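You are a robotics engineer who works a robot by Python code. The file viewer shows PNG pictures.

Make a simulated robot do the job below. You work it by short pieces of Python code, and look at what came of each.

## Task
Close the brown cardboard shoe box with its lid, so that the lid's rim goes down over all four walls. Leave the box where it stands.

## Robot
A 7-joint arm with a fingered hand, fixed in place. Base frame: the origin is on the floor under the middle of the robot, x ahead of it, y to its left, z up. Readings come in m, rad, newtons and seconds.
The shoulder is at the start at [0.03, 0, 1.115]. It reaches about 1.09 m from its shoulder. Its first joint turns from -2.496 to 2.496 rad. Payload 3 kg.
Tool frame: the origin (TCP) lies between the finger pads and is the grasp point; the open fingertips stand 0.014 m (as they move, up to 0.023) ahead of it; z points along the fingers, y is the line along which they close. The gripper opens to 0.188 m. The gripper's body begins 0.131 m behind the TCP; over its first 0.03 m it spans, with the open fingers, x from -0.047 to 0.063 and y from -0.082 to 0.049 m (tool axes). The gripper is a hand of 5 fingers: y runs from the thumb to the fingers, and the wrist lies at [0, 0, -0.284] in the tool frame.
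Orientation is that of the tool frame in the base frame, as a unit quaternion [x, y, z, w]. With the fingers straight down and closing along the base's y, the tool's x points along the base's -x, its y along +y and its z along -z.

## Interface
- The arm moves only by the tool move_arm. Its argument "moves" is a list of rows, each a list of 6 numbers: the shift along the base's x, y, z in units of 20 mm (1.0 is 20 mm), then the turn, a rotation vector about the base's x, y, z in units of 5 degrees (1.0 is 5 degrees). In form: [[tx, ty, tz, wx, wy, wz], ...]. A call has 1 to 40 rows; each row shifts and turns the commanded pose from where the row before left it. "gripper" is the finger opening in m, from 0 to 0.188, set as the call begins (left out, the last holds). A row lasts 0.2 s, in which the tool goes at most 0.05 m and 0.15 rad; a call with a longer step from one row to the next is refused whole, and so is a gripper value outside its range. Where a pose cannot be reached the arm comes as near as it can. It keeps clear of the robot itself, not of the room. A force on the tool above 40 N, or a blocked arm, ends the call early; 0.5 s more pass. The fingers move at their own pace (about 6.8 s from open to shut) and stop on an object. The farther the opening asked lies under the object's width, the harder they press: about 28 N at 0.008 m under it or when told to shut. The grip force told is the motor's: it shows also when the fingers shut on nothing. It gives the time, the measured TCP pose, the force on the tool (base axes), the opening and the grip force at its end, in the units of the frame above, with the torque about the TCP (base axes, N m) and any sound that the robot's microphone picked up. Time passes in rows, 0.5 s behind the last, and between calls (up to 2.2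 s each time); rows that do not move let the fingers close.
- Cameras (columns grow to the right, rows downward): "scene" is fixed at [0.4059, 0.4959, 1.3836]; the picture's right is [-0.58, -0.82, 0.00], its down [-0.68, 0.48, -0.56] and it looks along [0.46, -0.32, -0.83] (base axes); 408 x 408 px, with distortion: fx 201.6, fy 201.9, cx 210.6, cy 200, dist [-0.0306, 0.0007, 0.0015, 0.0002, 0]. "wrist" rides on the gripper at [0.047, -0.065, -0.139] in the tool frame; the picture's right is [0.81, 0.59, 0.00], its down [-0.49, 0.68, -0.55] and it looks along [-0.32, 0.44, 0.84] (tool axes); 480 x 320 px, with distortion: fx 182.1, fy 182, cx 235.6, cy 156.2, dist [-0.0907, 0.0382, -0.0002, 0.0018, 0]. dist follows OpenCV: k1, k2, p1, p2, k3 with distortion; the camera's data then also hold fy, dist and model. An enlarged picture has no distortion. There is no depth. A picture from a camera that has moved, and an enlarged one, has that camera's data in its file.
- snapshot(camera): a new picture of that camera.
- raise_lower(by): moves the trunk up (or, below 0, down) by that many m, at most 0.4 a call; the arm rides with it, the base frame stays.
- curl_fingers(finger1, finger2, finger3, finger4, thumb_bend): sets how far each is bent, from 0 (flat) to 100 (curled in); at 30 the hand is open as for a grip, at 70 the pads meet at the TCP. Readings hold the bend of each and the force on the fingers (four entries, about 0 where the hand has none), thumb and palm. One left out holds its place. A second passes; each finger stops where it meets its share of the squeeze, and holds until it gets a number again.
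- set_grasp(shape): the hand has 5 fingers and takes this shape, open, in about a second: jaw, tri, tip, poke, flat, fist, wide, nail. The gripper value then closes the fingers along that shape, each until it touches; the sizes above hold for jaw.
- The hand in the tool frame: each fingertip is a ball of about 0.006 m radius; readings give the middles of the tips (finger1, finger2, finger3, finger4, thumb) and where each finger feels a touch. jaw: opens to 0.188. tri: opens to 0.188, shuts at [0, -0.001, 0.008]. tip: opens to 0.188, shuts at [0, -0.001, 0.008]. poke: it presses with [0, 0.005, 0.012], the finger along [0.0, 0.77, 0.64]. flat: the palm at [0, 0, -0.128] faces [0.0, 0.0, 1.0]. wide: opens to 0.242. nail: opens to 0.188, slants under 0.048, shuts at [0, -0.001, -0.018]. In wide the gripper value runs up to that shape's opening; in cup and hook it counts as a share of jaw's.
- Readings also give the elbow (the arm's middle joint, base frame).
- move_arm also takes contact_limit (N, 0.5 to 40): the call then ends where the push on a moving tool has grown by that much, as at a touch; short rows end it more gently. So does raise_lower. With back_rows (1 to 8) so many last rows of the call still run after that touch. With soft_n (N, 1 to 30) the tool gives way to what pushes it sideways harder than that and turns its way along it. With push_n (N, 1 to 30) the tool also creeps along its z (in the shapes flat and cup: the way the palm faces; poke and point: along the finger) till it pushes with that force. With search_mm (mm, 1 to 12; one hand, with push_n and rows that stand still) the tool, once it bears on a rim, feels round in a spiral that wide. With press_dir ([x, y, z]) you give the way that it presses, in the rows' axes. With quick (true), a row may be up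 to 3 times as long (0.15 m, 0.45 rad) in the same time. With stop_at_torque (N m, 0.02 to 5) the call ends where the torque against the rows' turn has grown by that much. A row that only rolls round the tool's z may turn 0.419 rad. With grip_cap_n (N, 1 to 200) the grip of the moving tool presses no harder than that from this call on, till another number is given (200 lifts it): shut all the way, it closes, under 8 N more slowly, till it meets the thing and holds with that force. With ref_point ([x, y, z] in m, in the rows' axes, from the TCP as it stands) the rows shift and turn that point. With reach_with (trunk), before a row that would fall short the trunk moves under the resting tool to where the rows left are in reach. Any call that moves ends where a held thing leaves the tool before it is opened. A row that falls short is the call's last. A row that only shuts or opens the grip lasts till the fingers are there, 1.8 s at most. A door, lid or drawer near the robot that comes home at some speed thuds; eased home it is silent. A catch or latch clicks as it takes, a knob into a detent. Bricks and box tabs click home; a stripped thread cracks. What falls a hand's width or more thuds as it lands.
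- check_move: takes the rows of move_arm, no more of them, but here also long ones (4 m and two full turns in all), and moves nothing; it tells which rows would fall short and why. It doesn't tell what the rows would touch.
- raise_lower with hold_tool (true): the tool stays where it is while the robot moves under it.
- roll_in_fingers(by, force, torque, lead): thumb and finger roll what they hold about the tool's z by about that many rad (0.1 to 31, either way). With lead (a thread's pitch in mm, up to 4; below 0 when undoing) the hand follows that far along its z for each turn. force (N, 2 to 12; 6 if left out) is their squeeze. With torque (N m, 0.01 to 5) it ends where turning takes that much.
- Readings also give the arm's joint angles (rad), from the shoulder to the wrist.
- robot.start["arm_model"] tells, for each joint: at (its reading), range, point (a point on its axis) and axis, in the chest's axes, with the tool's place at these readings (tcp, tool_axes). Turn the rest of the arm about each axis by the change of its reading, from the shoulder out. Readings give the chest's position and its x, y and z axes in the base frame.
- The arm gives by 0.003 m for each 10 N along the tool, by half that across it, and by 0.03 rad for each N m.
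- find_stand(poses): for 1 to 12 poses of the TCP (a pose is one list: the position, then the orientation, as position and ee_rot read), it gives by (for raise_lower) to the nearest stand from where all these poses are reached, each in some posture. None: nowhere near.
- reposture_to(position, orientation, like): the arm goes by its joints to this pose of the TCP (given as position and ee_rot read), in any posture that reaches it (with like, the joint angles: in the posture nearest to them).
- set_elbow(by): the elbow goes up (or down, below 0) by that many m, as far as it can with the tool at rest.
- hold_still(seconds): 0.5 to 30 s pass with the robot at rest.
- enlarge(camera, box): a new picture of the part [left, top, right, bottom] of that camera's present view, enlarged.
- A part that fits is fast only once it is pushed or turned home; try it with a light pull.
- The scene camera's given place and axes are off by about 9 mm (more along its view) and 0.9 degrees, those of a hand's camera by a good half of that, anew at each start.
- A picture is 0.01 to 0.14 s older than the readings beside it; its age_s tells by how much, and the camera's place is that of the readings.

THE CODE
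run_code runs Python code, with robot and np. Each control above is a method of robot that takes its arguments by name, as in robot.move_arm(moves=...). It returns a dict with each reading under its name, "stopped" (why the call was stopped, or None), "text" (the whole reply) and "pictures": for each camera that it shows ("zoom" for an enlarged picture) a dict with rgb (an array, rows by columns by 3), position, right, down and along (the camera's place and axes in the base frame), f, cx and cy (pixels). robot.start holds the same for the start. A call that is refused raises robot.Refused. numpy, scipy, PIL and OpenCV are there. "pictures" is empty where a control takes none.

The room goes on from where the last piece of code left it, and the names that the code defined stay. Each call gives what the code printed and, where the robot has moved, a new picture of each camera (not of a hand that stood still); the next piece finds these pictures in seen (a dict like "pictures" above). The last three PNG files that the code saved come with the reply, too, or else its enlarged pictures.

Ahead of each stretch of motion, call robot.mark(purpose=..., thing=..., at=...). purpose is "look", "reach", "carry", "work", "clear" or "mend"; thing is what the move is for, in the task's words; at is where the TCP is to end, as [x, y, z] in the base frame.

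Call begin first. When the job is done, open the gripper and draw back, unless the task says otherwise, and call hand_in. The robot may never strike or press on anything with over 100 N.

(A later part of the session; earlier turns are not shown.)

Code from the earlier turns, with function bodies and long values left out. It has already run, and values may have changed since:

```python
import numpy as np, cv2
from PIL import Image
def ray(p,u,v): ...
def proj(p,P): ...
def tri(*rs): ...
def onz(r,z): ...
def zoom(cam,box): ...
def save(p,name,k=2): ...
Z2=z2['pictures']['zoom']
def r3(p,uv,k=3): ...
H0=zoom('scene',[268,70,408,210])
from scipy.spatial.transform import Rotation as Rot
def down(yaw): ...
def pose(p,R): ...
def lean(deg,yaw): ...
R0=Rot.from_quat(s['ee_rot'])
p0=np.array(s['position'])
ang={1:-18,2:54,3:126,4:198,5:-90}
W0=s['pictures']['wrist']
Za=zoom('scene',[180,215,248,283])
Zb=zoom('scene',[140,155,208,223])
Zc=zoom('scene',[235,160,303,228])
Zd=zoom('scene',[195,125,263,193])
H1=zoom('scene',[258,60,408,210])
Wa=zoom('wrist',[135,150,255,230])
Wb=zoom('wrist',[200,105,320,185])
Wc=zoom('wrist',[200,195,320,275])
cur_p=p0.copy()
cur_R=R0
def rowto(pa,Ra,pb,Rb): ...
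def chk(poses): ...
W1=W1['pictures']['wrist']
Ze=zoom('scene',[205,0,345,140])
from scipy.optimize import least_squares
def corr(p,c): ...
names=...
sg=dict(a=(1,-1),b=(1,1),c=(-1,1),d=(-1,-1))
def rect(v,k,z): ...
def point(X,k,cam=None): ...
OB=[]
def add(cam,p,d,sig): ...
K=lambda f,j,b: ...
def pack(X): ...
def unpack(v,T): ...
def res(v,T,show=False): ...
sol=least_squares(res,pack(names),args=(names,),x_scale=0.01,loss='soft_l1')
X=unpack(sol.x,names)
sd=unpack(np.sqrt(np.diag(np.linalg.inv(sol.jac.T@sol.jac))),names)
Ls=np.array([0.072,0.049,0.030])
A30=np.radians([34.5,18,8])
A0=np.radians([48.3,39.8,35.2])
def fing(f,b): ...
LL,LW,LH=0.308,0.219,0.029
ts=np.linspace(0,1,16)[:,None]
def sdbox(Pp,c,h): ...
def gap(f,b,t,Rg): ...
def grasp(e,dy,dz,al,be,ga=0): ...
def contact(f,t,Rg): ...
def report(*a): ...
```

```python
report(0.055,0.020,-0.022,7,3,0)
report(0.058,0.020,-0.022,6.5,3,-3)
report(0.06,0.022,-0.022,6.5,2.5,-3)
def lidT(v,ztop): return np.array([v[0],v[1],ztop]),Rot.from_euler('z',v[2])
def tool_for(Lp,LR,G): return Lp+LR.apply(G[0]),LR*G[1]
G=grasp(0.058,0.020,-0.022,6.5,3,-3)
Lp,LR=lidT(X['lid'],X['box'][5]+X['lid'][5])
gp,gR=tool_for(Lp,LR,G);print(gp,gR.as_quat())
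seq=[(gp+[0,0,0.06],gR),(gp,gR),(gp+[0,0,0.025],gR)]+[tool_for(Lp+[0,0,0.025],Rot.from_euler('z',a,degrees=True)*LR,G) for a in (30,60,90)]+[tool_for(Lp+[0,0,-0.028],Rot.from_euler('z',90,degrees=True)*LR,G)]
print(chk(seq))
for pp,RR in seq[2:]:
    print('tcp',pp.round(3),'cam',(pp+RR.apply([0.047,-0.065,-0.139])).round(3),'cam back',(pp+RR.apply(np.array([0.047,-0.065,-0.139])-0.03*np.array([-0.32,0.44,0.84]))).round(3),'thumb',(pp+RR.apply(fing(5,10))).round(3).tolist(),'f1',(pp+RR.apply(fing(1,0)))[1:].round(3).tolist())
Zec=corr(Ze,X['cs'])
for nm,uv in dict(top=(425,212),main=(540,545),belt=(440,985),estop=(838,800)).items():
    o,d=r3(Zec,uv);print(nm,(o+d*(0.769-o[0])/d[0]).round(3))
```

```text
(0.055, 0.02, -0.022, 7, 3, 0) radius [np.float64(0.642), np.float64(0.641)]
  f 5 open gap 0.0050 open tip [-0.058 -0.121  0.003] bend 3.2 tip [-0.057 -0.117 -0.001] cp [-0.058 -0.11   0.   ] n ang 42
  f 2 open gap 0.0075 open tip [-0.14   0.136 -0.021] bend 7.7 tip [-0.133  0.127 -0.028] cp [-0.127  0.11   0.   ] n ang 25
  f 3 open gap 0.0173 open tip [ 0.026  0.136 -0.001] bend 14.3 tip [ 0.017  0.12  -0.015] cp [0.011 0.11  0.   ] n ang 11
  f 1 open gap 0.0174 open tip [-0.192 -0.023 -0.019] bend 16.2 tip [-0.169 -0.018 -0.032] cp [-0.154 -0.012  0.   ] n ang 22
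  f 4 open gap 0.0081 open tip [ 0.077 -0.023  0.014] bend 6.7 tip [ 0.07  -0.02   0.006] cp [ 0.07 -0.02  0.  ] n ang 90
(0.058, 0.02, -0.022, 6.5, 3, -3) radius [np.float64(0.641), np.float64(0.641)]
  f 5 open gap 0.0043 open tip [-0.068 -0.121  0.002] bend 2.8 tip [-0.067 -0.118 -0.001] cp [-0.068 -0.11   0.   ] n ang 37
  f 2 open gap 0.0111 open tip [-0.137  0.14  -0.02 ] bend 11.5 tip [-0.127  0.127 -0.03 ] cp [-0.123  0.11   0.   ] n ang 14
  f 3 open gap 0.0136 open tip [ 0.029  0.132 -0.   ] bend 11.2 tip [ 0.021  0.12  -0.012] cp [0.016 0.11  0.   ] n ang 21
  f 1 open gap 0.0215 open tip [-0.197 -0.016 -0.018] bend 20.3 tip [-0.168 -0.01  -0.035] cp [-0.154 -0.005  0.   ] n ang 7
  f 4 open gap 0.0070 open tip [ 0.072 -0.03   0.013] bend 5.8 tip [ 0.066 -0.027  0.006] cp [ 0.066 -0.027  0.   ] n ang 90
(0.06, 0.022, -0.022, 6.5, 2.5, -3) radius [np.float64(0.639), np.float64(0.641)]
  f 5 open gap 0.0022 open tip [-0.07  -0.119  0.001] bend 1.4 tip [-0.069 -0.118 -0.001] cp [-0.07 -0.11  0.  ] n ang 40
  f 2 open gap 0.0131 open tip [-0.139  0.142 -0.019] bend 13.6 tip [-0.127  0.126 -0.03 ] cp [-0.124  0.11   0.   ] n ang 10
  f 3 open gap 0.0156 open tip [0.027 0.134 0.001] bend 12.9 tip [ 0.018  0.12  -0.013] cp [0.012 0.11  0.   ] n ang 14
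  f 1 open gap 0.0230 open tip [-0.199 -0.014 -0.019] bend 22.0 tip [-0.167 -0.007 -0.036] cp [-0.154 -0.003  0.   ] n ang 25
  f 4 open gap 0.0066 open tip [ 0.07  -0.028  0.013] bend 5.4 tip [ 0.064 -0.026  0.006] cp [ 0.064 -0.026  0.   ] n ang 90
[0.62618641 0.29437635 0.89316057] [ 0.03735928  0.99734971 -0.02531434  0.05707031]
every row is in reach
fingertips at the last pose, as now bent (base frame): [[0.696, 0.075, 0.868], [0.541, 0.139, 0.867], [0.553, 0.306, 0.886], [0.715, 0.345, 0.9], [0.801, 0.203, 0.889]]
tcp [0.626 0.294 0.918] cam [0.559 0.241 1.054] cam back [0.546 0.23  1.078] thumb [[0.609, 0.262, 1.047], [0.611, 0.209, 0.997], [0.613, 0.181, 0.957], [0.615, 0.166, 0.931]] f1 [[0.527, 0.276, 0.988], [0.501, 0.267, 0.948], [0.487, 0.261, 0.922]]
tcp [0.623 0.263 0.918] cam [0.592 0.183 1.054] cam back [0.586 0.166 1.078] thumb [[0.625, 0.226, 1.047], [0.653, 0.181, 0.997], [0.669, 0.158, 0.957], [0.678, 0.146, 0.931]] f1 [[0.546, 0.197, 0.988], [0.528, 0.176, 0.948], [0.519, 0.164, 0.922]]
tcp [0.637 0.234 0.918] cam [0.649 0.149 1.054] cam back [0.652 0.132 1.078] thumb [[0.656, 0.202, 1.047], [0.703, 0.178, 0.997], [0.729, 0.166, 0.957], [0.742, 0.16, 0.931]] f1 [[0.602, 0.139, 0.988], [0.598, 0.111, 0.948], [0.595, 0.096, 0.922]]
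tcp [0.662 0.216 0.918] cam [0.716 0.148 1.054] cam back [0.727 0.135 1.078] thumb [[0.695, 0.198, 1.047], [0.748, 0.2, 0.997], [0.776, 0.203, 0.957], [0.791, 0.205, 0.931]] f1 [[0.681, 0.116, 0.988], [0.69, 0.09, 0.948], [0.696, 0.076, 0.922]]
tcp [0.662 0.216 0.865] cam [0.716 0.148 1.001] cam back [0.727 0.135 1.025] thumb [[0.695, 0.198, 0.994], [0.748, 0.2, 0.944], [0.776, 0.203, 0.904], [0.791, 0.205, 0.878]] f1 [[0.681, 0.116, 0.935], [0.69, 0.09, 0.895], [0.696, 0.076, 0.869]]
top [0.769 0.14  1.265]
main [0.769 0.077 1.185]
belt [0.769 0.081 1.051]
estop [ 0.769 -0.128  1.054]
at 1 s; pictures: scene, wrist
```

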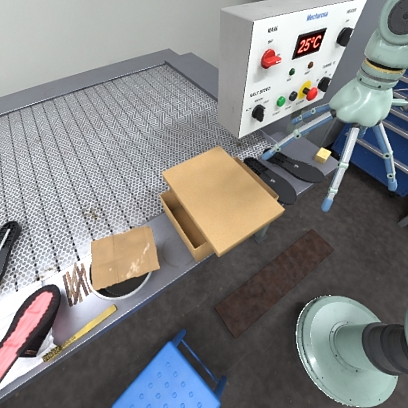

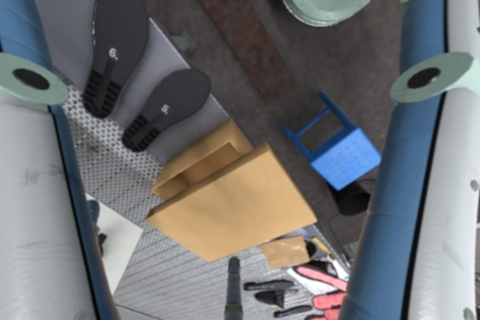

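```python
from scipy.optimize import minimize,brentq
def contact(f,t,Rg):
    g=gap(f,0,t,Rg)
    if g[0]<=0: return 0,g
    pb=0
    for b in (6,12,18,24,30,40):
        if gap(f,b,t,Rg)[0]<=0:
            b=brentq(lambda x:gap(f,x,t,Rg)[0],pb,b,xtol=1e-3);return b,gap(f,b,t,Rg)
        pb=b
    return None,g
def cost(v,rmax):
    a=(v[0]/100,v[1]/100,v[2]/100,v[3],v[4],v[5]);t,Rg=grasp(*a)
    w=t-0.32*Rg.apply([0,0,1]);Cc=np.array([X['box'][0]-0.03,X['box'][1],0]);y0=X['box'][2]
    pen=sum(max(0,np.linalg.norm((Cc+Rot.from_euler('z',y0+q).apply(w))[:2])-rmax) for q in (0,np.pi/2))
    dep=[]
    for f in (5,2,3):
        pen+=max(0,0.005-gap(f,0,t,Rg)[0]);b,g=contact(f,t,Rg);dep.append(-g[3][2])
        pen+=max(0,LW/2-abs(g[1][1]))
        if f==2: pen+=max(0,-0.138-g[1][0])
    for f in (1,4): pen+=max(0,0.003-gap(f,0,t,Rg)[0])
    return (-min(dep)+5*pen)*1000
for rmax in (0.644,0.648,0.651):
    best=None
    for x0 in ([6,1.5,-2.4,7,1.5,-4],[7,1.3,-2.4,8,0,-8],[7.5,1.5,-2,4,1.5,-6]):
        o=minimize(cost,x0,args=(rmax,),method='Nelder-Mead',options=dict(maxfev=900,initial_simplex=np.vstack([x0,x0+np.diag([.6,.3,.3,2,1,3])])))
        if best is None or o.fun<best.fun:best=o
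    v=best.x;print(rmax,best.fun);report(*np.round([v[0]/100,v[1]/100,v[2]/100,v[3],v[4],v[5]],4).tolist())
```

```text
0.644 -8.119649260232787
(0.0668, 0.0143, -0.027, 7.0089, 2.7666, -4.4376) radius [np.float64(0.628), np.float64(0.644)]
  f 5 open gap 0.0050 open tip [-0.08  -0.127 -0.004] bend 3.5 tip [-0.079 -0.122 -0.008] cp [-0.08 -0.11  0.  ] n ang 34
  f 2 open gap 0.0050 open tip [-0.143  0.136 -0.025] bend 5.1 tip [-0.139  0.13  -0.029] cp [-0.132  0.11   0.   ] n ang 30
  f 3 open gap 0.0050 open tip [ 0.023  0.124 -0.004] bend 4.0 tip [ 0.02   0.12  -0.008] cp [0.015 0.11  0.   ] n ang 16
  f 1 open gap 0.0264 open tip [-0.206 -0.019 -0.025] bend 27.9 tip [-0.166 -0.011 -0.045] cp [-0.154 -0.006  0.   ] n ang 7
  f 4 open gap 0.0030 open tip [ 0.062 -0.039  0.009] bend 2.4 tip [ 0.059 -0.038  0.006] cp [ 0.059 -0.038  0.   ] n ang 90
0.648 -8.479375906538845
(0.0672, 0.0148, -0.0258, 6.8527, 1.9335, -3.0606) radius [np.float64(0.626), np.float64(0.648)]
  f 5 open gap 0.0050 open tip [-0.077 -0.127 -0.005] bend 3.5 tip [-0.076 -0.122 -0.008] cp [-0.077 -0.11   0.   ] n ang 31
  f 2 open gap 0.0050 open tip [-0.146  0.135 -0.022] bend 5.0 tip [-0.142  0.129 -0.026] cp [-0.136  0.11   0.   ] n ang 29
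  f 3 open gap 0.0079 open tip [ 0.02   0.126 -0.002] bend 6.3 tip [ 0.016  0.12  -0.009] cp [0.011 0.11  0.   ] n ang 15
  f 1 open gap 0.0268 open tip [-0.206 -0.022 -0.024] bend 27.9 tip [-0.165 -0.012 -0.044] cp [-0.154 -0.008  0.   ] n ang 17
  f 4 open gap 0.0031 open tip [ 0.063 -0.035  0.009] bend 2.5 tip [ 0.06  -0.034  0.006] cp [ 0.06  -0.034  0.   ] n ang 90
0.651 -8.650041901209903
(0.0648, 0.0149, -0.0253, 6.7127, 1.5653, -2.4282) radius [np.float64(0.628), np.float64(0.651)]
  f 5 open gap 0.0050 open tip [-0.073 -0.127 -0.005] bend 3.5 tip [-0.072 -0.122 -0.009] cp [-0.073 -0.11   0.   ] n ang 29
  f 2 open gap 0.0049 open tip [-0.145  0.134 -0.02 ] bend 5.0 tip [-0.141  0.128 -0.025] cp [-0.135  0.11   0.   ] n ang 41
  f 3 open gap 0.0090 open tip [ 0.021  0.127 -0.001] bend 7.2 tip [ 0.016  0.12  -0.009] cp [0.012 0.11  0.   ] n ang 15
  f 1 open gap 0.0247 open tip [-0.203 -0.023 -0.023] bend 25.4 tip [-0.167 -0.014 -0.042] cp [-0.154 -0.01   0.   ] n ang 5
  f 4 open gap 0.0030 open tip [ 0.066 -0.034  0.009] bend 2.4 tip [ 0.063 -0.033  0.006] cp [ 0.063 -0.033  0.   ] n ang 90
at 1 s; pictures: none, as the robot has not moved
```

```python
from scipy.spatial.transform import Slerp
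def go(poses,**kw):
    global cur_p,cur_R,last
    rows=[];pa,Ra=cur_p,cur_R
    for pb,Rb in poses: rows.append([float(v) for v in rowto(pa,Ra,pb,Rb)]);pa,Ra=np.array(pb),Rb
    last=robot.move_arm(moves=rows,**kw)
    print(last['text'])
    mp,mR=np.array(last['position']),Rot.from_quat(last['ee_rot'])
    print('err mm',((mp-pa)*1000).round(1),'deg',(mR*Ra.inv()).as_rotvec(degrees=True).round(2))
    if last['stopped']: cur_p,cur_R=mp,mR
    else: cur_p,cur_R=pa,Ra
    return last
def ease(n): t=np.arange(1,n+1)/n;return t*t*(3-2*t)
def line(pb,Rb,n):
    sl=Slerp([0,1],Rot.concatenate([cur_R,Rb]));return [(cur_p+(np.array(pb)-cur_p)*t,sl(t)) for t in ease(n)]
G=grasp(0.060,0.012,-0.020,7.5,2.5,0)
Lp,LR=lidT(X['lid'],0.922)
gp,gR=tool_for(Lp,LR,G)
path=line(gp+[0,0,0.05],gR,11)
print(chk(path))
robot.mark(purpose='reach',thing='lid of the shoe box',at=gp.round(3).tolist())
r=go(path,grip_cap_n=9)
p1,R1=np.array(r['position']),Rot.from_quat(r['ee_rot'])
W2=robot.snapshot(camera='wrist')['pictures']['wrist'];save(W2,'a.png',3)
H2=zoom('scene',[140,40,350,250]);save(H2,'b.png',3)
```

```text
every row is in reach
fingertips at the last pose, as now bent (base frame): [[0.486, 0.246, 0.953], [0.541, 0.403, 0.953], [0.708, 0.4, 0.975], [0.755, 0.241, 0.988], [0.618, 0.147, 0.975]]
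time: 3.7
position: [0.624, 0.288, 0.9538]
ee_rot: [0.011, 0.998, -0.022, 0.066]
contact_force: [0.1, -0.9, -0.9]
ft_torque: [0.01, -0.01, -0.02]
opening: 0.1517
finger_force: 0.1
shape: fingers
bend: [0.0, 0.0, 0.0, 0.0, 3.0]
finger forces: [0.0, 0.1, 0.0, 0.0, 0.0, 0.0]
fingertips: [[0.1357, -0.0442, -0.0171], [0.0839, 0.1154, -0.0173], [-0.0841, 0.1151, -0.0165], [-0.1359, -0.0438, -0.0171], [0.0001, -0.1397, -0.0166]]
joint angles: [-0.154, 0.487, -0.241, 0.026, -0.065, 0.494, -0.911]
elbow: [0.4152, 0.1863, 1.3122]
joints allow a turn about the tool's z of: [4.189, -2.094]
trunk travel left (down, up): [-0.223, 0.267]
chest position: [0.0001, -0.001, 1.2001]
chest axes: [[1.0, 0.0, -0.0001], [0.0, 1.0, 0.0001], [0.0001, -0.0001, 1.0]]
err mm [-0.   1.6  1.8] deg [ 0.06 -0.09  0.03]
at 4 s; pictures: scene, wrist, a.png, b.png
```

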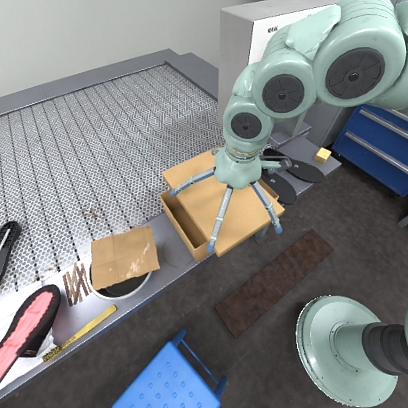

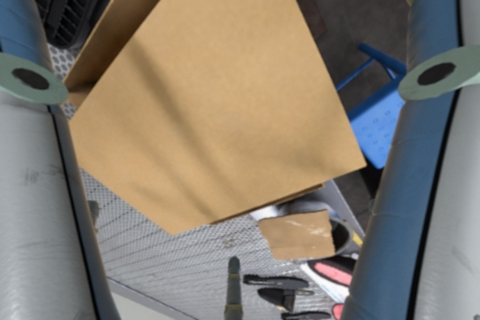

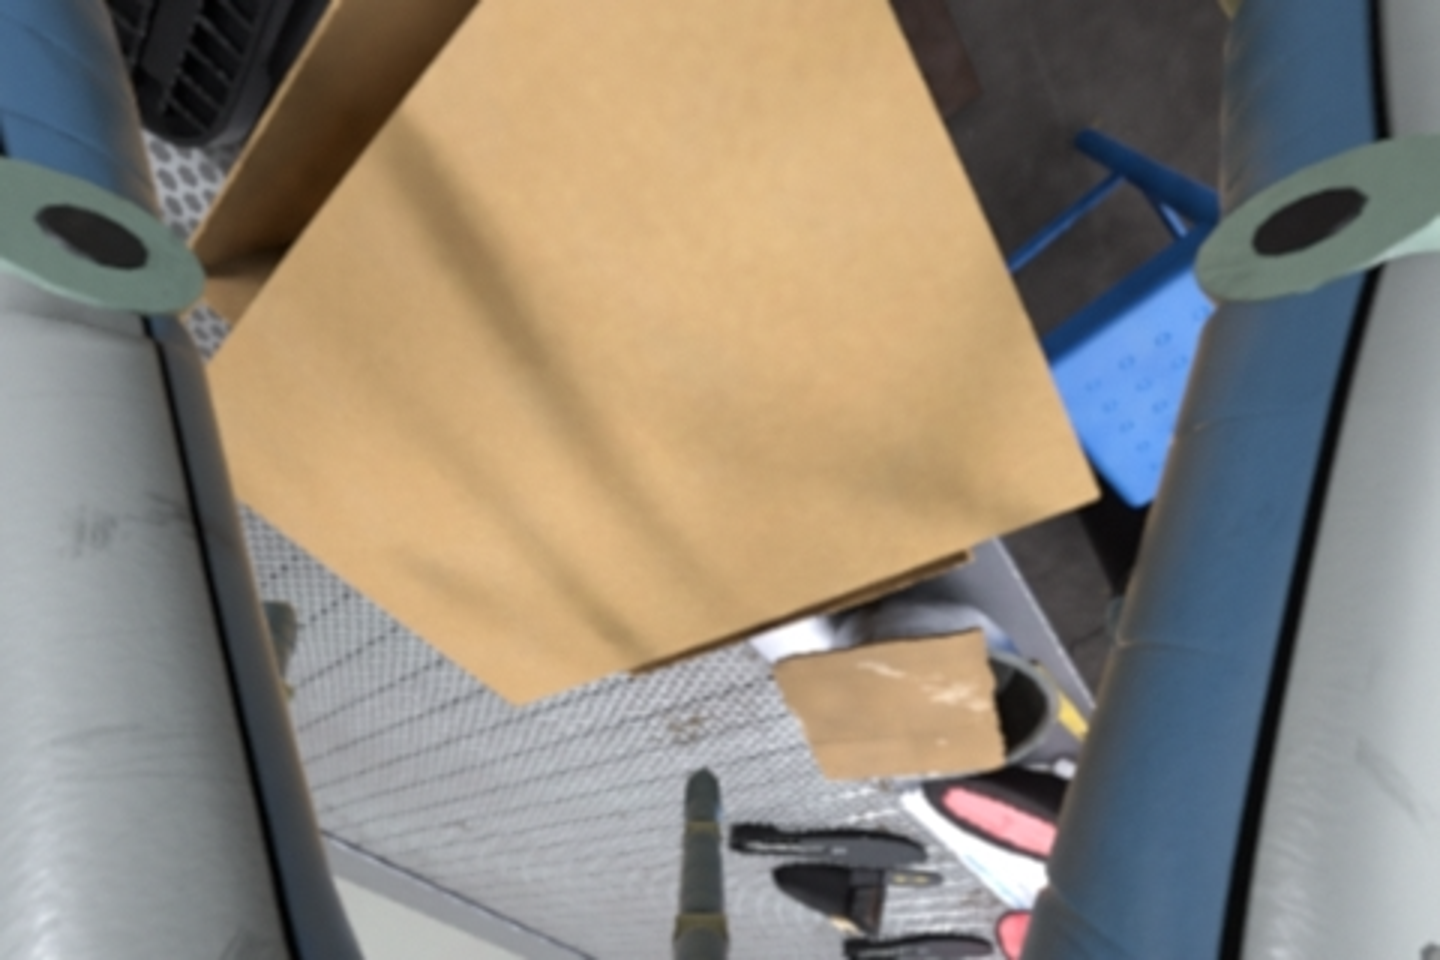

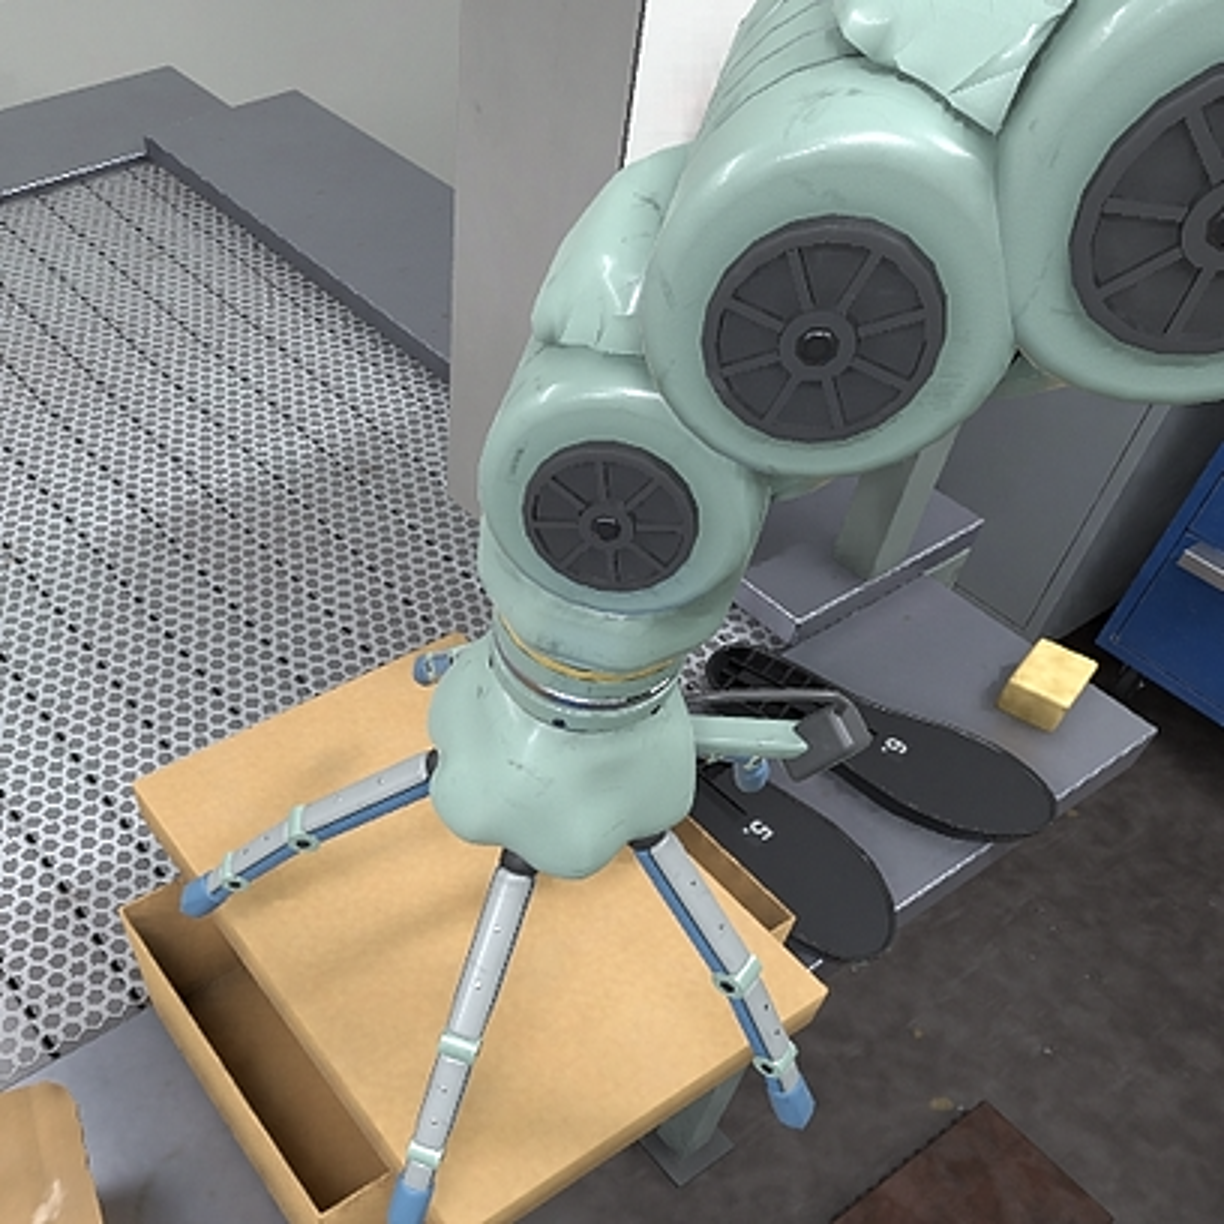

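```python
Wd=zoom('wrist',[120,180,240,260]);We=zoom('wrist',[275,130,395,210]);H3=zoom('scene',[162,135,292,265])
Wf=zoom('wrist',[50,10,200,110+30])
save(Wd,'a.png',3);save(We,'b.png',3);save(H3,'c.png',3)
```

```text
at 4 s; pictures: a.png, b.png, c.png
```

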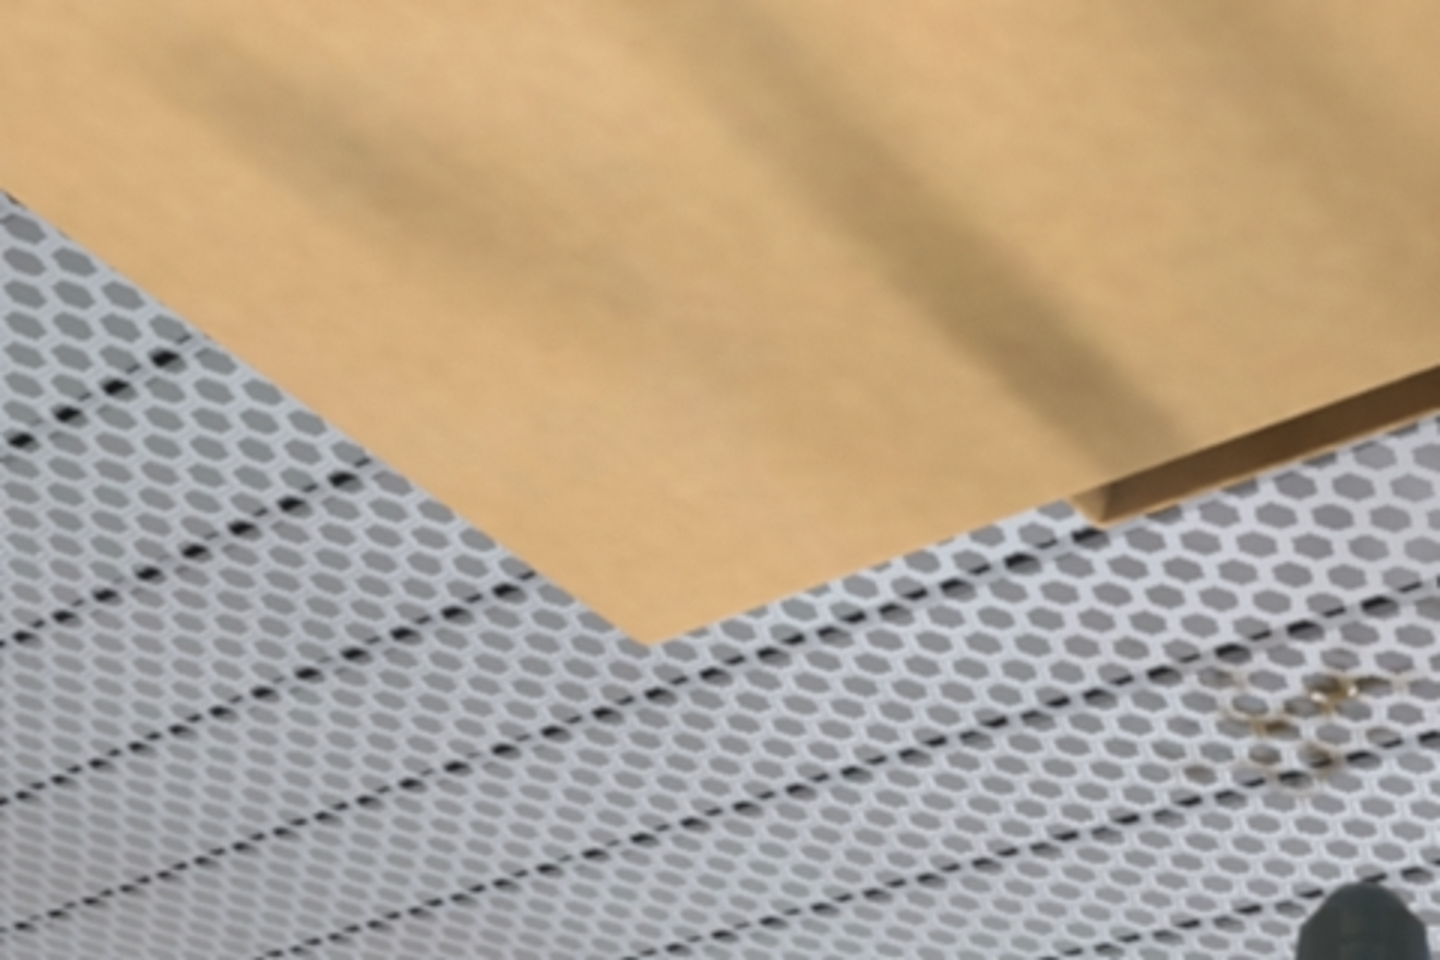

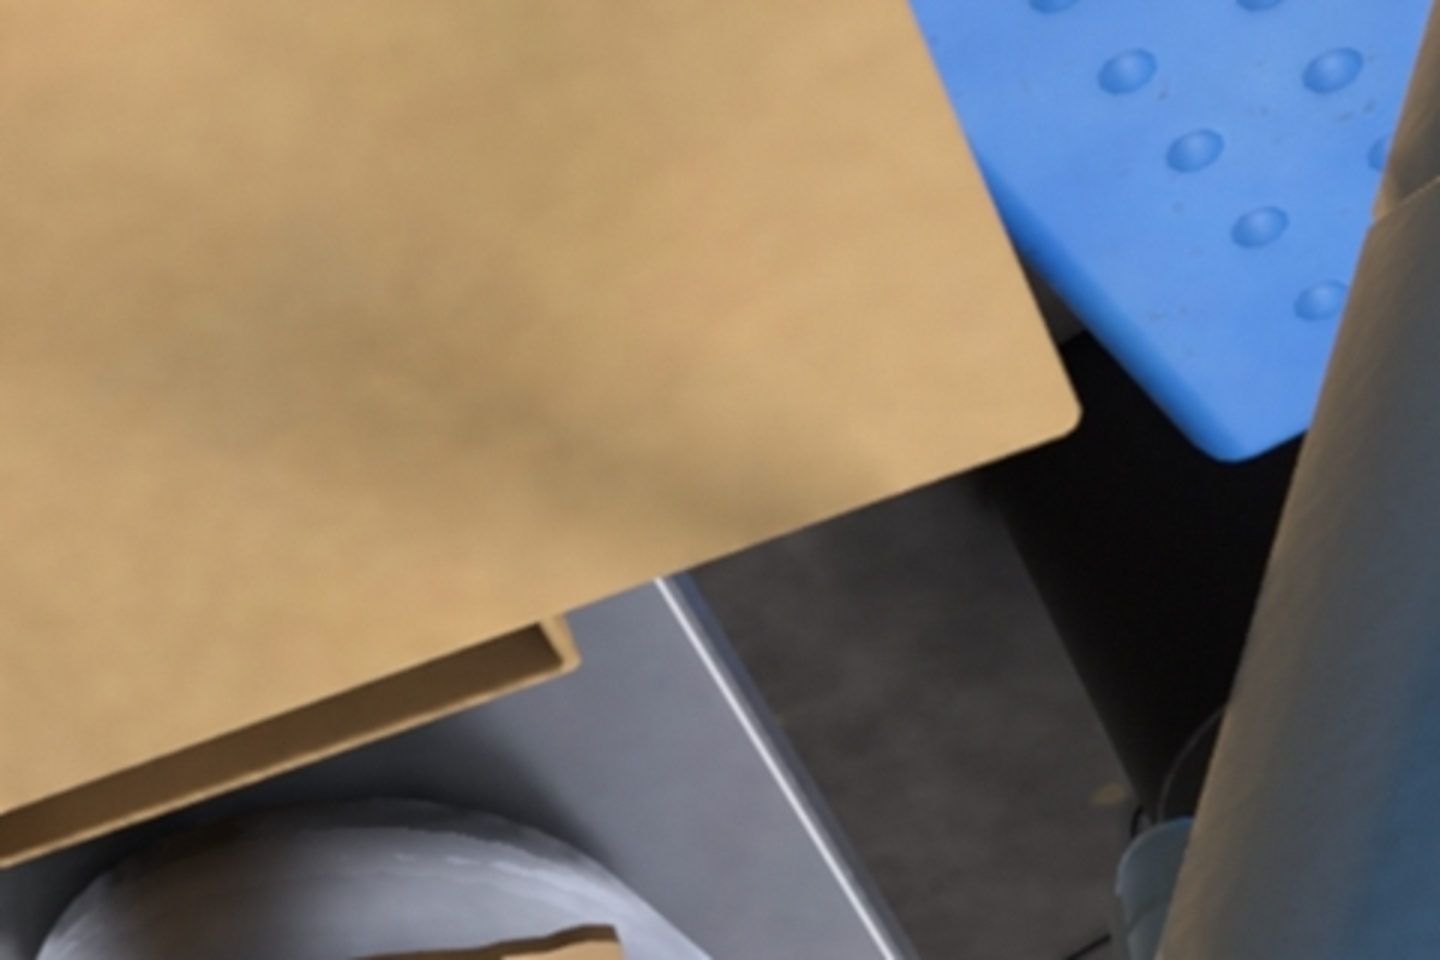

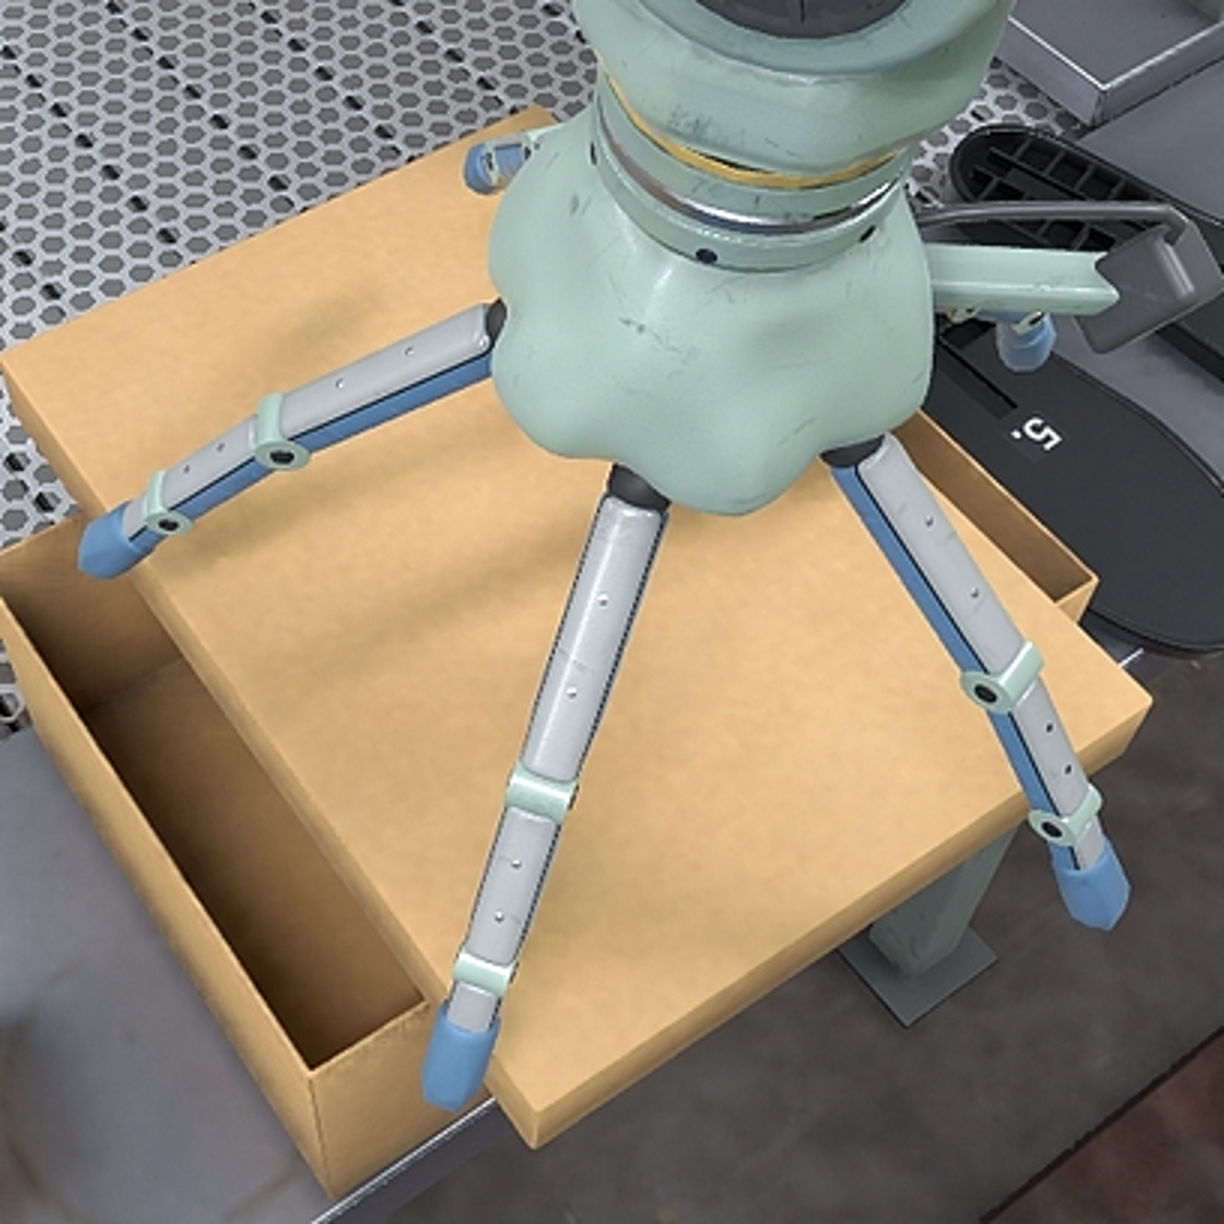

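```python
from scipy.ndimage import map_coordinates,gaussian_filter
OB=[o for o in OB if not (o[1] is W1 and isinstance(o[2],tuple))]
add('cw',Wd,dict(B=(648,650),b=(1100,530)),1)
add('cw',We,dict(C=(1088,426),c=(585,668)),1)
K1=lambda f,j:(f,j,1,p1,R1)
add('cs',H3,[(K1(1,2),(985,693)),(K1(1,3),(1051,827)),(K1(3,2),(283,457)),(K1(3,3),(168,523))],0.8)
add('cw',W2,[(K1(1,2),(1310,221))],1.5)
_point=point
def point(X,k,cam=None):
    if isinstance(k,tuple) and k[2]==1:
        f,j,b,pp,RR=k;F=X['fin1'];i=0 if j==2 else 2
        a=np.radians(ang[f]);er=RR.apply([np.cos(a),np.sin(a),0]);n=RR.apply([-np.sin(a),np.cos(a),0]);ez=RR.apply([0,0,1])
        c=pp+er*F[i]+ez*F[i+1]
        return c+n*np.sign((cam['position']-c)@n)*X['fin'][8 if j==2 else 9]
    return _point(X,k,cam)
def edgepts(q,Pa,Pb,w=8,n=60,thr=8):
    im=gaussian_filter(q['rgb'].astype(float),(0.8,0.8,0));Hh,Ww=im.shape[:2];out=[]
    for t in np.linspace(0.03,0.97,n):
        Pm=Pa+(Pb-Pa)*t
        if (Pm-q['position'])@q['along']<0.02: continue
        uv=proj(q,Pm);d=proj(q,Pm+(Pb-Pa)*1e-3)-uv;d/=np.linalg.norm(d);nn=np.array([-d[1],d[0]])
        if not(w+3<uv[0]<Ww-w-3 and w+3<uv[1]<Hh-w-3): continue
        ss=np.arange(-w,w+.01,.25);pr=0
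        for k in (-2,-1,0,1,2):
            xy=uv+ss[:,None]*nn+k*d;pr=pr+np.stack([map_coordinates(im[...,c],[xy[:,1],xy[:,0]],order=1) for c in range(3)],1)/5
        g=np.linalg.norm(gaussian_filter(pr,(2,0),order=(1,0)),axis=1)*4;i=g.argmax()
        if g[i]>thr and 2<i<len(ss)-3: out.append((t,uv+ss[i]*nn,nn))
    return out
ED=[]
def res(v,T,show=False):
    X=unpack(v,T);o=[];cache={}
    for cam,p,k,uv,sig in OB:
        if id(p) not in cache: cache[id(p)]=corr(p,X[cam])
        q=cache[id(p)];e=proj(q,point(X,k,q))-uv
        if show: print(cam,k[:3],e.round(1),end='; ')
        o+=list(e/sig)
    for cam,p,a,b,pts,sig in ED:
        if id(p) not in cache: cache[id(p)]=corr(p,X[cam])
        q=cache[id(p)];Pa,Pb=point(X,a),point(X,b)
        t=np.array([x[0] for x in pts]);e=((proj(q,Pa+(Pb-Pa)*t[:,None])-np.array([x[1] for x in pts]))*np.array([x[2] for x in pts])).sum(1)
        if show: print('\nedge',a,b,e.round(1))
        o+=list(e/sig)
    o+=list(X['cs']/np.array([.006,.006,.009,.01,.01,.01]))+list(X['cw']/np.array([.004,.004,.005,.006,.006,.006]))
    F=X['fin'];F1=X['fin1']
    l=lambda a,b:np.hypot(*(np.array(a)-b))
    o+=[(l(F[0:2],F[2:4])-l(F[4:6],F[6:8]))/.0003,(l(F[0:2],F[2:4])-l(F1[0:2],F1[2:4]))/.0003,(l(F[2:4],[.1,.008])-l(F[6:8],[.1427,-.017]))/.003,(l(F[2:4],[.1,.008])-0.030)/.003]
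    return np.array(o)
def solve(show=True):
    global X
    T=dict(X);sol=least_squares(res,pack(T),args=(T,),x_scale=0.01,loss='soft_l1');X=unpack(sol.x,T)
    if show:
        res(sol.x,T,True);sd=unpack(np.sqrt(np.diag(np.linalg.inv(sol.jac.T@sol.jac))),T);print()
        for k in X: print(k,X[k].round(4),sd[k].round(4))
X['fin1']=X['fin'][4:8].copy();solve(False)
q=corr(W2,X['cw'])
for a,b in ('AB','BC','CD','DA'):
    pts=[x for x in edgepts(q,point(X,a),point(X,b),w=4,n=24) if x[1][0]>88]
    ED.append(('cw',W2,a,b,pts,0.8))
solve()
```

```text
cs c [ 0.2 -0.4]; cs cl [0.3 0.3]; cs C [ 0.  -0.6]; cs Cl [-0.1 -0.7]; cs B [-0.8  0.6]; cs b [0.3 0.4]; cs d [-0.7 -0. ]; cs D [ 0. -0.]; cs Dl [ 0.7 -1.6]; cs d5 [0.1 0.2]; cs d6 [0.1 0.1]; cs A [0.5 0.8]; cs a [ 0.  -0.1]; cs pc [-0.1 -0.8]; cw a [0.3 0.1]; cw al [-0.6  0.5]; cw A [-0.6  1.7]; cw Al [ 0.1 -0.3]; cw d [ 0.7 -0.7]; cw dl [-0.1 -0.9]; cw D [ 0.5 -0.6]; cw Dl [-0.3 -1. ]; cw B [0.4 0.6]; cw C [-0.2 -0.5]; cw Cl [-0.3 -0.4]; cw d6 [-0.1  0.1]; cw pc [-0.2  0.1]; cw d5 [-0.1  0.1]; cw pc [ 0.5 -0.4]; cs (1, 2, 30) [-1.5  0. ]; cs (1, 3, 30) [-0.2 -0.6]; cs (2, 2, 30) [-0.2 -0.5]; cs (2, 3, 30) [-0.4  0.2]; cs (3, 2, 30) [0.3 0. ]; cs (3, 3, 30) [ 0.1 -0.5]; cs (4, 2, 30) [0.2 0.4]; cs (4, 3, 30) [-0. -0.]; cs (1, 2, 0) [0.4 0.2]; cs (1, 3, 0) [ 0.2 -0.1]; cs (2, 2, 0) [0.8 0.1]; cs (2, 3, 0) [0.8 0.4]; cs (3, 2, 0) [0.6 0.8]; cs (3, 3, 0) [0.4 0.1]; cs (4, 2, 0) [-0.1  0.2]; cs (4, 3, 0) [0.1 0.5]; cw (5, 2, 30) [-1.2 -0.7]; cw (5, 3, 30) [0.1 0.7]; cw (1, 2, 30) [-0.3 -0.5]; cw (1, 3, 30) [ 0.2 -0.9]; cw B [-0.8 -0.1]; cw b [0.2 0.8]; cw C [-0.2  0.3]; cw c [-0.5  0.5]; cs (1, 2, 1) [-0.2  0.2]; cs (1, 3, 1) [-0.8  0.4]; cs (3, 2, 1) [-2.1 -0.6]; cs (3, 3, 1) [-1.1  0.3]; cw (1, 2, 1) [0.1 3.4]; 
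edge A B [-0.2 -0.2 -0.3 -0.3 -0.3 -0.1 -0.1 -0.1 -0.1 -0.1  0.1  0.1  0.1  0.1
  0.3  0.3  0.3  0.2]

edge B C [ 0.5  0.8 -2.   0.5 -2.   0.7  0.5 -2.5 -2.8  0.5 -2.8  0.5 -3.  -3.
 -3.   0.5  0.5  0.5  0.5  0.5  0.4  0.4  0.4  0.2]

edge C D [-0.3  0.2  0.2  0.2  0.2  0.2 -0.   0.   0.   0.   0.   0.   0.   0.
  0.1  0.1  0.1]

edge D A [-0.2 -0.1 -0.2 -0.3 -0.1 -0.2 -0.2 -0.3 -0.4]

cs [-0.0033 -0.0047 -0.0013 -0.      0.0028  0.0044] [0.0012 0.0015 0.0025 0.0018 0.0023 0.0015]
cw [ 0.0021 -0.0082  0.0046  0.0057  0.0007  0.0043] [0.0003 0.0016 0.0023 0.0014 0.0015 0.0017]
box [ 0.683   0.2719 -0.0249  0.2074  0.2976  0.8911  0.7813] [0.0006 0.0005 0.002  0.0006 0.0005 0.0029 0.0032]
lid [ 0.683   0.2721 -0.0244  0.308   0.2193  0.0296] [0.0006 0.0004 0.0018 0.0007 0.0004 0.0004]
fin [ 0.0798 -0.0744  0.0955 -0.029   0.0911 -0.0838  0.122  -0.0469  0.0069
  0.0063] [0.0003 0.0027 0.0003 0.0027 0.0004 0.0027 0.0004 0.0027 0.0003 0.0003]
d5 [0.6767 0.03   0.7969] [0.001  0.0009 0.0033]
d6 [ 0.6726 -0.1015  0.7985] [0.0013 0.0015 0.0037]
pc [0.7686 0.1368 0.9843] [0.0008 0.0007 0.0029]
fin1 [ 0.0923 -0.0853  0.1224 -0.048 ] [0.0005 0.0028 0.0007 0.0029]
at 4 s; pictures: none, as the robot has not moved
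```

```python
def inplane(p,cam,uv,f,pp,RR):
    a=np.radians(ang[f]);er=RR.apply([np.cos(a),np.sin(a),0]);n=RR.apply([-np.sin(a),np.cos(a),0]);ez=RR.apply([0,0,1])
    o,d=r3(corr(p,X[cam]),uv);Y=o+d*((pp-o)@n)/(d@n);return np.array([(Y-pp)@er,(Y-pp)@ez]).round(4)
print(inplane(H0,'cs',(808,1035),1,p0,R0),inplane(H0,'cs',(92,867),3,p0,R0),inplane(H0,'cs',(552,405),3,p0,R0),inplane(H0,'cs',(742,510),2,p0,R0))
print(inplane(H3,'cs',(1107,929),1,p1,R1),inplane(H3,'cs',(84,570),3,p1,R1))
def crop_ball(p,cam,C3s,rad=0.006,k=8,half=22):
    q=corr(p,X[cam]);c=proj(q,C3s[0]);x0,y0=int(c[0])-half,int(c[1])-half
    im=np.array(Image.fromarray(p['rgb']).crop((x0,y0,x0+2*half,y0+2*half)).resize((2*half*k,2*half*k),Image.BICUBIC))
    for C3,col in zip(C3s,[(255,0,0),(0,255,0),(255,255,0)]):
        d=C3-q['position'];d/=np.linalg.norm(d);e1=np.cross(d,[1,0,0]);e1/=np.linalg.norm(e1);e2=np.cross(d,e1)
        th=np.linspace(0,2*np.pi,40)[:,None];uv=(proj(q,C3+rad*(e1*np.cos(th)+e2*np.sin(th)))-[x0,y0]+.5)*k
        cv2.polylines(im,[uv.astype(np.int32)],True,col,1)
    return im
ims=[]
for p,cam,f in [(H0,'cs',1),(H0,'cs',2),(H0,'cs',3),(Z2,'cw',3),(Z2,'cw',2),(Z2,'cw',4),(W0,'cw',1),(W0,'cw',5)]:
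    a=np.radians(ang[f]);ims.append(crop_ball(p,cam,[p0+R0.apply([.1*np.cos(a),.1*np.sin(a),z]) for z in (.008,.002)]))
Image.fromarray(np.vstack([np.hstack(ims[:4]),np.hstack(ims[4:])])).save('a.png')
```

```text
[0.1055 0.0156] [0.1006 0.0171] [ 0.0401 -0.1328] [ 0.0384 -0.1319]
[ 0.1506 -0.0084] [ 0.149  -0.0083]
at 4 s; pictures: a.png
```

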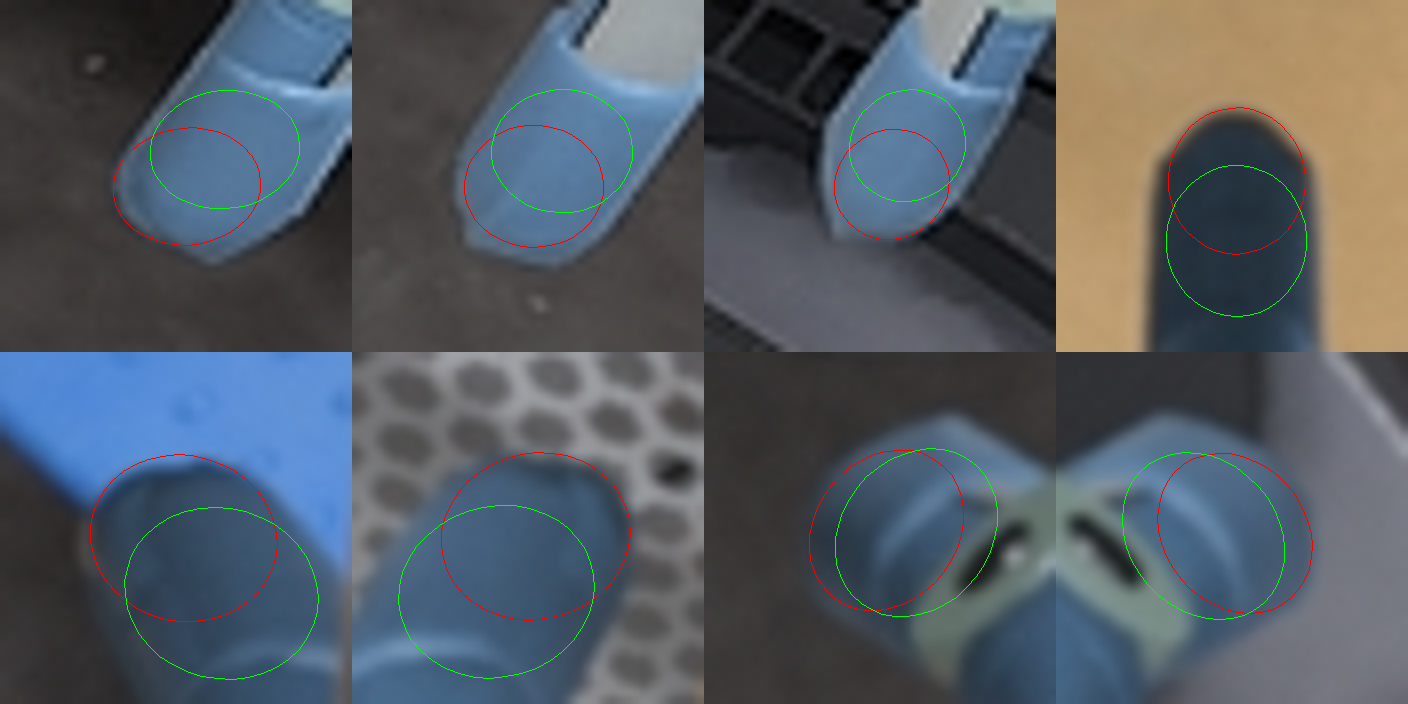

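```python
Ls=np.array([0.071,0.048,0.0372])
def chain(f,A):
    A=np.radians(A);r_=0.039+np.concatenate([[0],np.cumsum(Ls*np.sin(A))]);z=-0.1325+np.concatenate([[0],np.cumsum(Ls*np.cos(A))])
    a=np.radians(ang[f]);return np.stack([r_*np.cos(a),r_*np.sin(a),z],1)
AO=[48.5,40,35.5];AOT=[47.5,39,31];AW=[48.5,36,10]
for A in (AO,AOT,AW,[35,19,7]):print(chain(5,A)[-1].round(4))
LL,LW,LH=0.308,0.2193,0.0296
ts=np.linspace(0,1,50)[:,None]
def gap2(f,A,t,Rg):
    J=Rg.apply(chain(f,A))+t
    pts=np.concatenate([J[1]+(J[2]-J[1])*ts,J[2]+(J[3]-J[2])*ts]);rad=np.concatenate([np.full(50,.0065),np.full(50,.006)])
    c=np.array([0,0,-LH/2]);h=np.array([LL,LW,LH])/2
    d=sdbox(pts,c,h)-rad;i=d.argmin();return d[i],np.clip(pts[i],c-h,c+h),J[3]
def report2(*a):
    t,Rg=grasp(*a);w=t-0.32*Rg.apply([0,0,1]);Cc=np.array([X['box'][0]-0.03,X['box'][1],0]);y0=X['box'][2]
    print(a,'radius',[round(float(np.linalg.norm((Cc+Rot.from_euler('z',y0+q).apply(w))[:2])),3) for q in (0,np.pi/2)])
    for f in (5,2,3,1,4):
        g0=gap2(f,AOT if f==5 else AO,t,Rg);g=gap2(f,AW,t,Rg)
        print('  f',f,'open gap %.4f'%g0[0],g0[2].round(3),'wide gap %.4f'%g[0],'tip',g[2].round(4),'cp',g[1].round(3))
report2(0.060,0.012,-0.020,7.5,2.5,0)
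report2(0.064,0.012,-0.0205,7.5,2.2,0)
report2(0.064,0.012,-0.0235,9,1.7,0)
report2(0.066,0.012,-0.0255,10,1.2,0)
```

```text
[ 0.     -0.1446 -0.0184]
[ 0.     -0.1407 -0.0153]
[ 0.     -0.1268 -0.01  ]
[ 0.     -0.0999  0.008 ]
(0.06, 0.012, -0.02, 7.5, 2.5, 0) radius [0.628, 0.647]
  f 5 open gap 0.0099 [-0.062 -0.128  0.001] wide gap -0.0025 tip [-0.0617 -0.1143 -0.0046] cp [-0.062 -0.11   0.   ]
  f 2 open gap 0.0037 [-0.146  0.129 -0.018] wide gap -0.0033 tip [-0.1349  0.1147 -0.0243] cp [-0.136  0.11   0.   ]
  f 3 open gap 0.0138 [0.022 0.13  0.004] wide gap -0.0010 tip [ 0.0129  0.1152 -0.0048] cp [0.012 0.11  0.   ]
  f 1 open gap 0.0254 [-0.199 -0.032 -0.018] wide gap 0.0201 tip [-0.181  -0.0271 -0.0241] cp [-0.154 -0.025  0.   ]
  f 4 open gap 0.0121 [ 0.074 -0.031  0.018] wide gap 0.0013 tip [ 0.0582 -0.0264  0.0073] cp [ 0.058 -0.026  0.   ]
(0.064, 0.012, -0.0205, 7.5, 2.2, 0) radius [0.624, 0.648]
  f 5 open gap 0.0094 [-0.066 -0.128  0.   ] wide gap -0.0026 tip [-0.0656 -0.1144 -0.0058] cp [-0.066 -0.11   0.   ]
  f 2 open gap 0.0036 [-0.15   0.129 -0.018] wide gap -0.0034 tip [-0.139   0.1147 -0.0243] cp [-0.14  0.11 -0.  ]
  f 3 open gap 0.0137 [0.018 0.13  0.004] wide gap -0.0011 tip [ 0.0089  0.1151 -0.0048] cp [0.008 0.11  0.   ]
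  f 1 open gap 0.0285 [-0.203 -0.032 -0.019] wide gap 0.0241 tip [-0.185  -0.0271 -0.0248] cp [-0.154 -0.025  0.   ]
  f 4 open gap 0.0114 [ 0.07  -0.032  0.017] wide gap 0.0006 tip [ 0.0542 -0.0265  0.0066] cp [ 0.054 -0.026  0.   ]
(0.064, 0.012, -0.0235, 9, 1.7, 0) radius [0.615, 0.648]
  f 5 open gap 0.0073 [-0.067 -0.128 -0.004] wide gap -0.0033 tip [-0.0659 -0.1145 -0.0099] cp [-0.067 -0.11   0.   ]
  f 2 open gap 0.0015 [-0.151  0.129 -0.022] wide gap -0.0041 tip [-0.139   0.1147 -0.0283] cp [-0.141  0.11   0.   ]
  f 3 open gap 0.0136 [0.017 0.13  0.005] wide gap -0.0012 tip [ 0.0083  0.115  -0.005 ] cp [0.007 0.11  0.   ]
  f 1 open gap 0.0260 [-0.203 -0.032 -0.026] wide gap 0.0234 tip [-0.1848 -0.0272 -0.0314] cp [-0.154 -0.022  0.   ]
  f 4 open gap 0.0115 [ 0.069 -0.032  0.017] wide gap 0.0004 tip [ 0.0535 -0.0266  0.0064] cp [ 0.054 -0.027  0.   ]
(0.066, 0.012, -0.0255, 10, 1.2, 0) radius [0.608, 0.649]
  f 5 open gap 0.0057 [-0.069 -0.128 -0.007] wide gap -0.0037 tip [-0.068  -0.1146 -0.013 ] cp [-0.07 -0.11  0.  ]
  f 2 open gap 0.0000 [-0.153  0.129 -0.025] wide gap -0.0047 tip [-0.141   0.1147 -0.0308] cp [-0.143  0.11   0.   ]
  f 3 open gap 0.0136 [0.015 0.13  0.005] wide gap -0.0013 tip [ 0.0059  0.1149 -0.0049] cp [0.004 0.11  0.   ]
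  f 1 open gap 0.0263 [-0.205 -0.033 -0.03 ] wide gap 0.0239 tip [-0.1866 -0.0272 -0.0358] cp [-0.154 -0.022  0.   ]
  f 4 open gap 0.0114 [ 0.066 -0.032  0.017] wide gap 0.0001 tip [ 0.051  -0.0268  0.0061] cp [ 0.051 -0.027  0.   ]
at 4 s; pictures: none, as the robot has not moved
```

```python
G=grasp(0.062,0.012,-0.020,7.5,2.5,-0.7)
Lp,LR=lidT(X['lid'],X['box'][5]+X['lid'][5])
gp,gR=tool_for(Lp,LR,G);print(gp)
robot.mark(purpose='reach',thing='lid of the shoe box',at=gp.round(3).tolist())
r=go(line(gp,gR,8),contact_limit=4)
H4=zoom('scene',[152,135,292,275]);save(H4,'b.png',3)
```

```text
[0.62133076 0.28558267 0.90066101]
time: 6.3
position: [0.6193, 0.285, 0.9015]
ee_rot: [0.016, 0.997, -0.022, 0.065]
contact_force: [-1.1, -0.2, 0.0]
ft_torque: [0.01, -0.01, -0.02]
opening: 0.1517
finger_force: 0.1
shape: fingers
bend: [0.0, 0.0, 0.0, 0.0, 3.0]
finger forces: [0.1, 0.0, 0.0, 0.0, 0.0, 0.0]
fingertips: [[0.1357, -0.0442, -0.0171], [0.0839, 0.1154, -0.0173], [-0.0841, 0.1151, -0.0165], [-0.1359, -0.0438, -0.0171], [0.0001, -0.1397, -0.0166]]
joint angles: [-0.154, 0.506, -0.243, 0.049, -0.094, 0.449, -0.883]
elbow: [0.4181, 0.1899, 1.2843]
joints allow a turn about the tool's z of: [4.189, -2.094]
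trunk travel left (down, up): [-0.223, 0.267]
chest position: [-0.0, -0.0009, 1.2001]
chest axes: [[1.0, 0.0, 0.0], [0.0, 1.0, 0.0], [0.0, 0.0, 1.0]]
err mm [-2.  -0.6  0.8] deg [0.01 0.03 0.26]
at 6 s; pictures: scene, wrist, b.png
```

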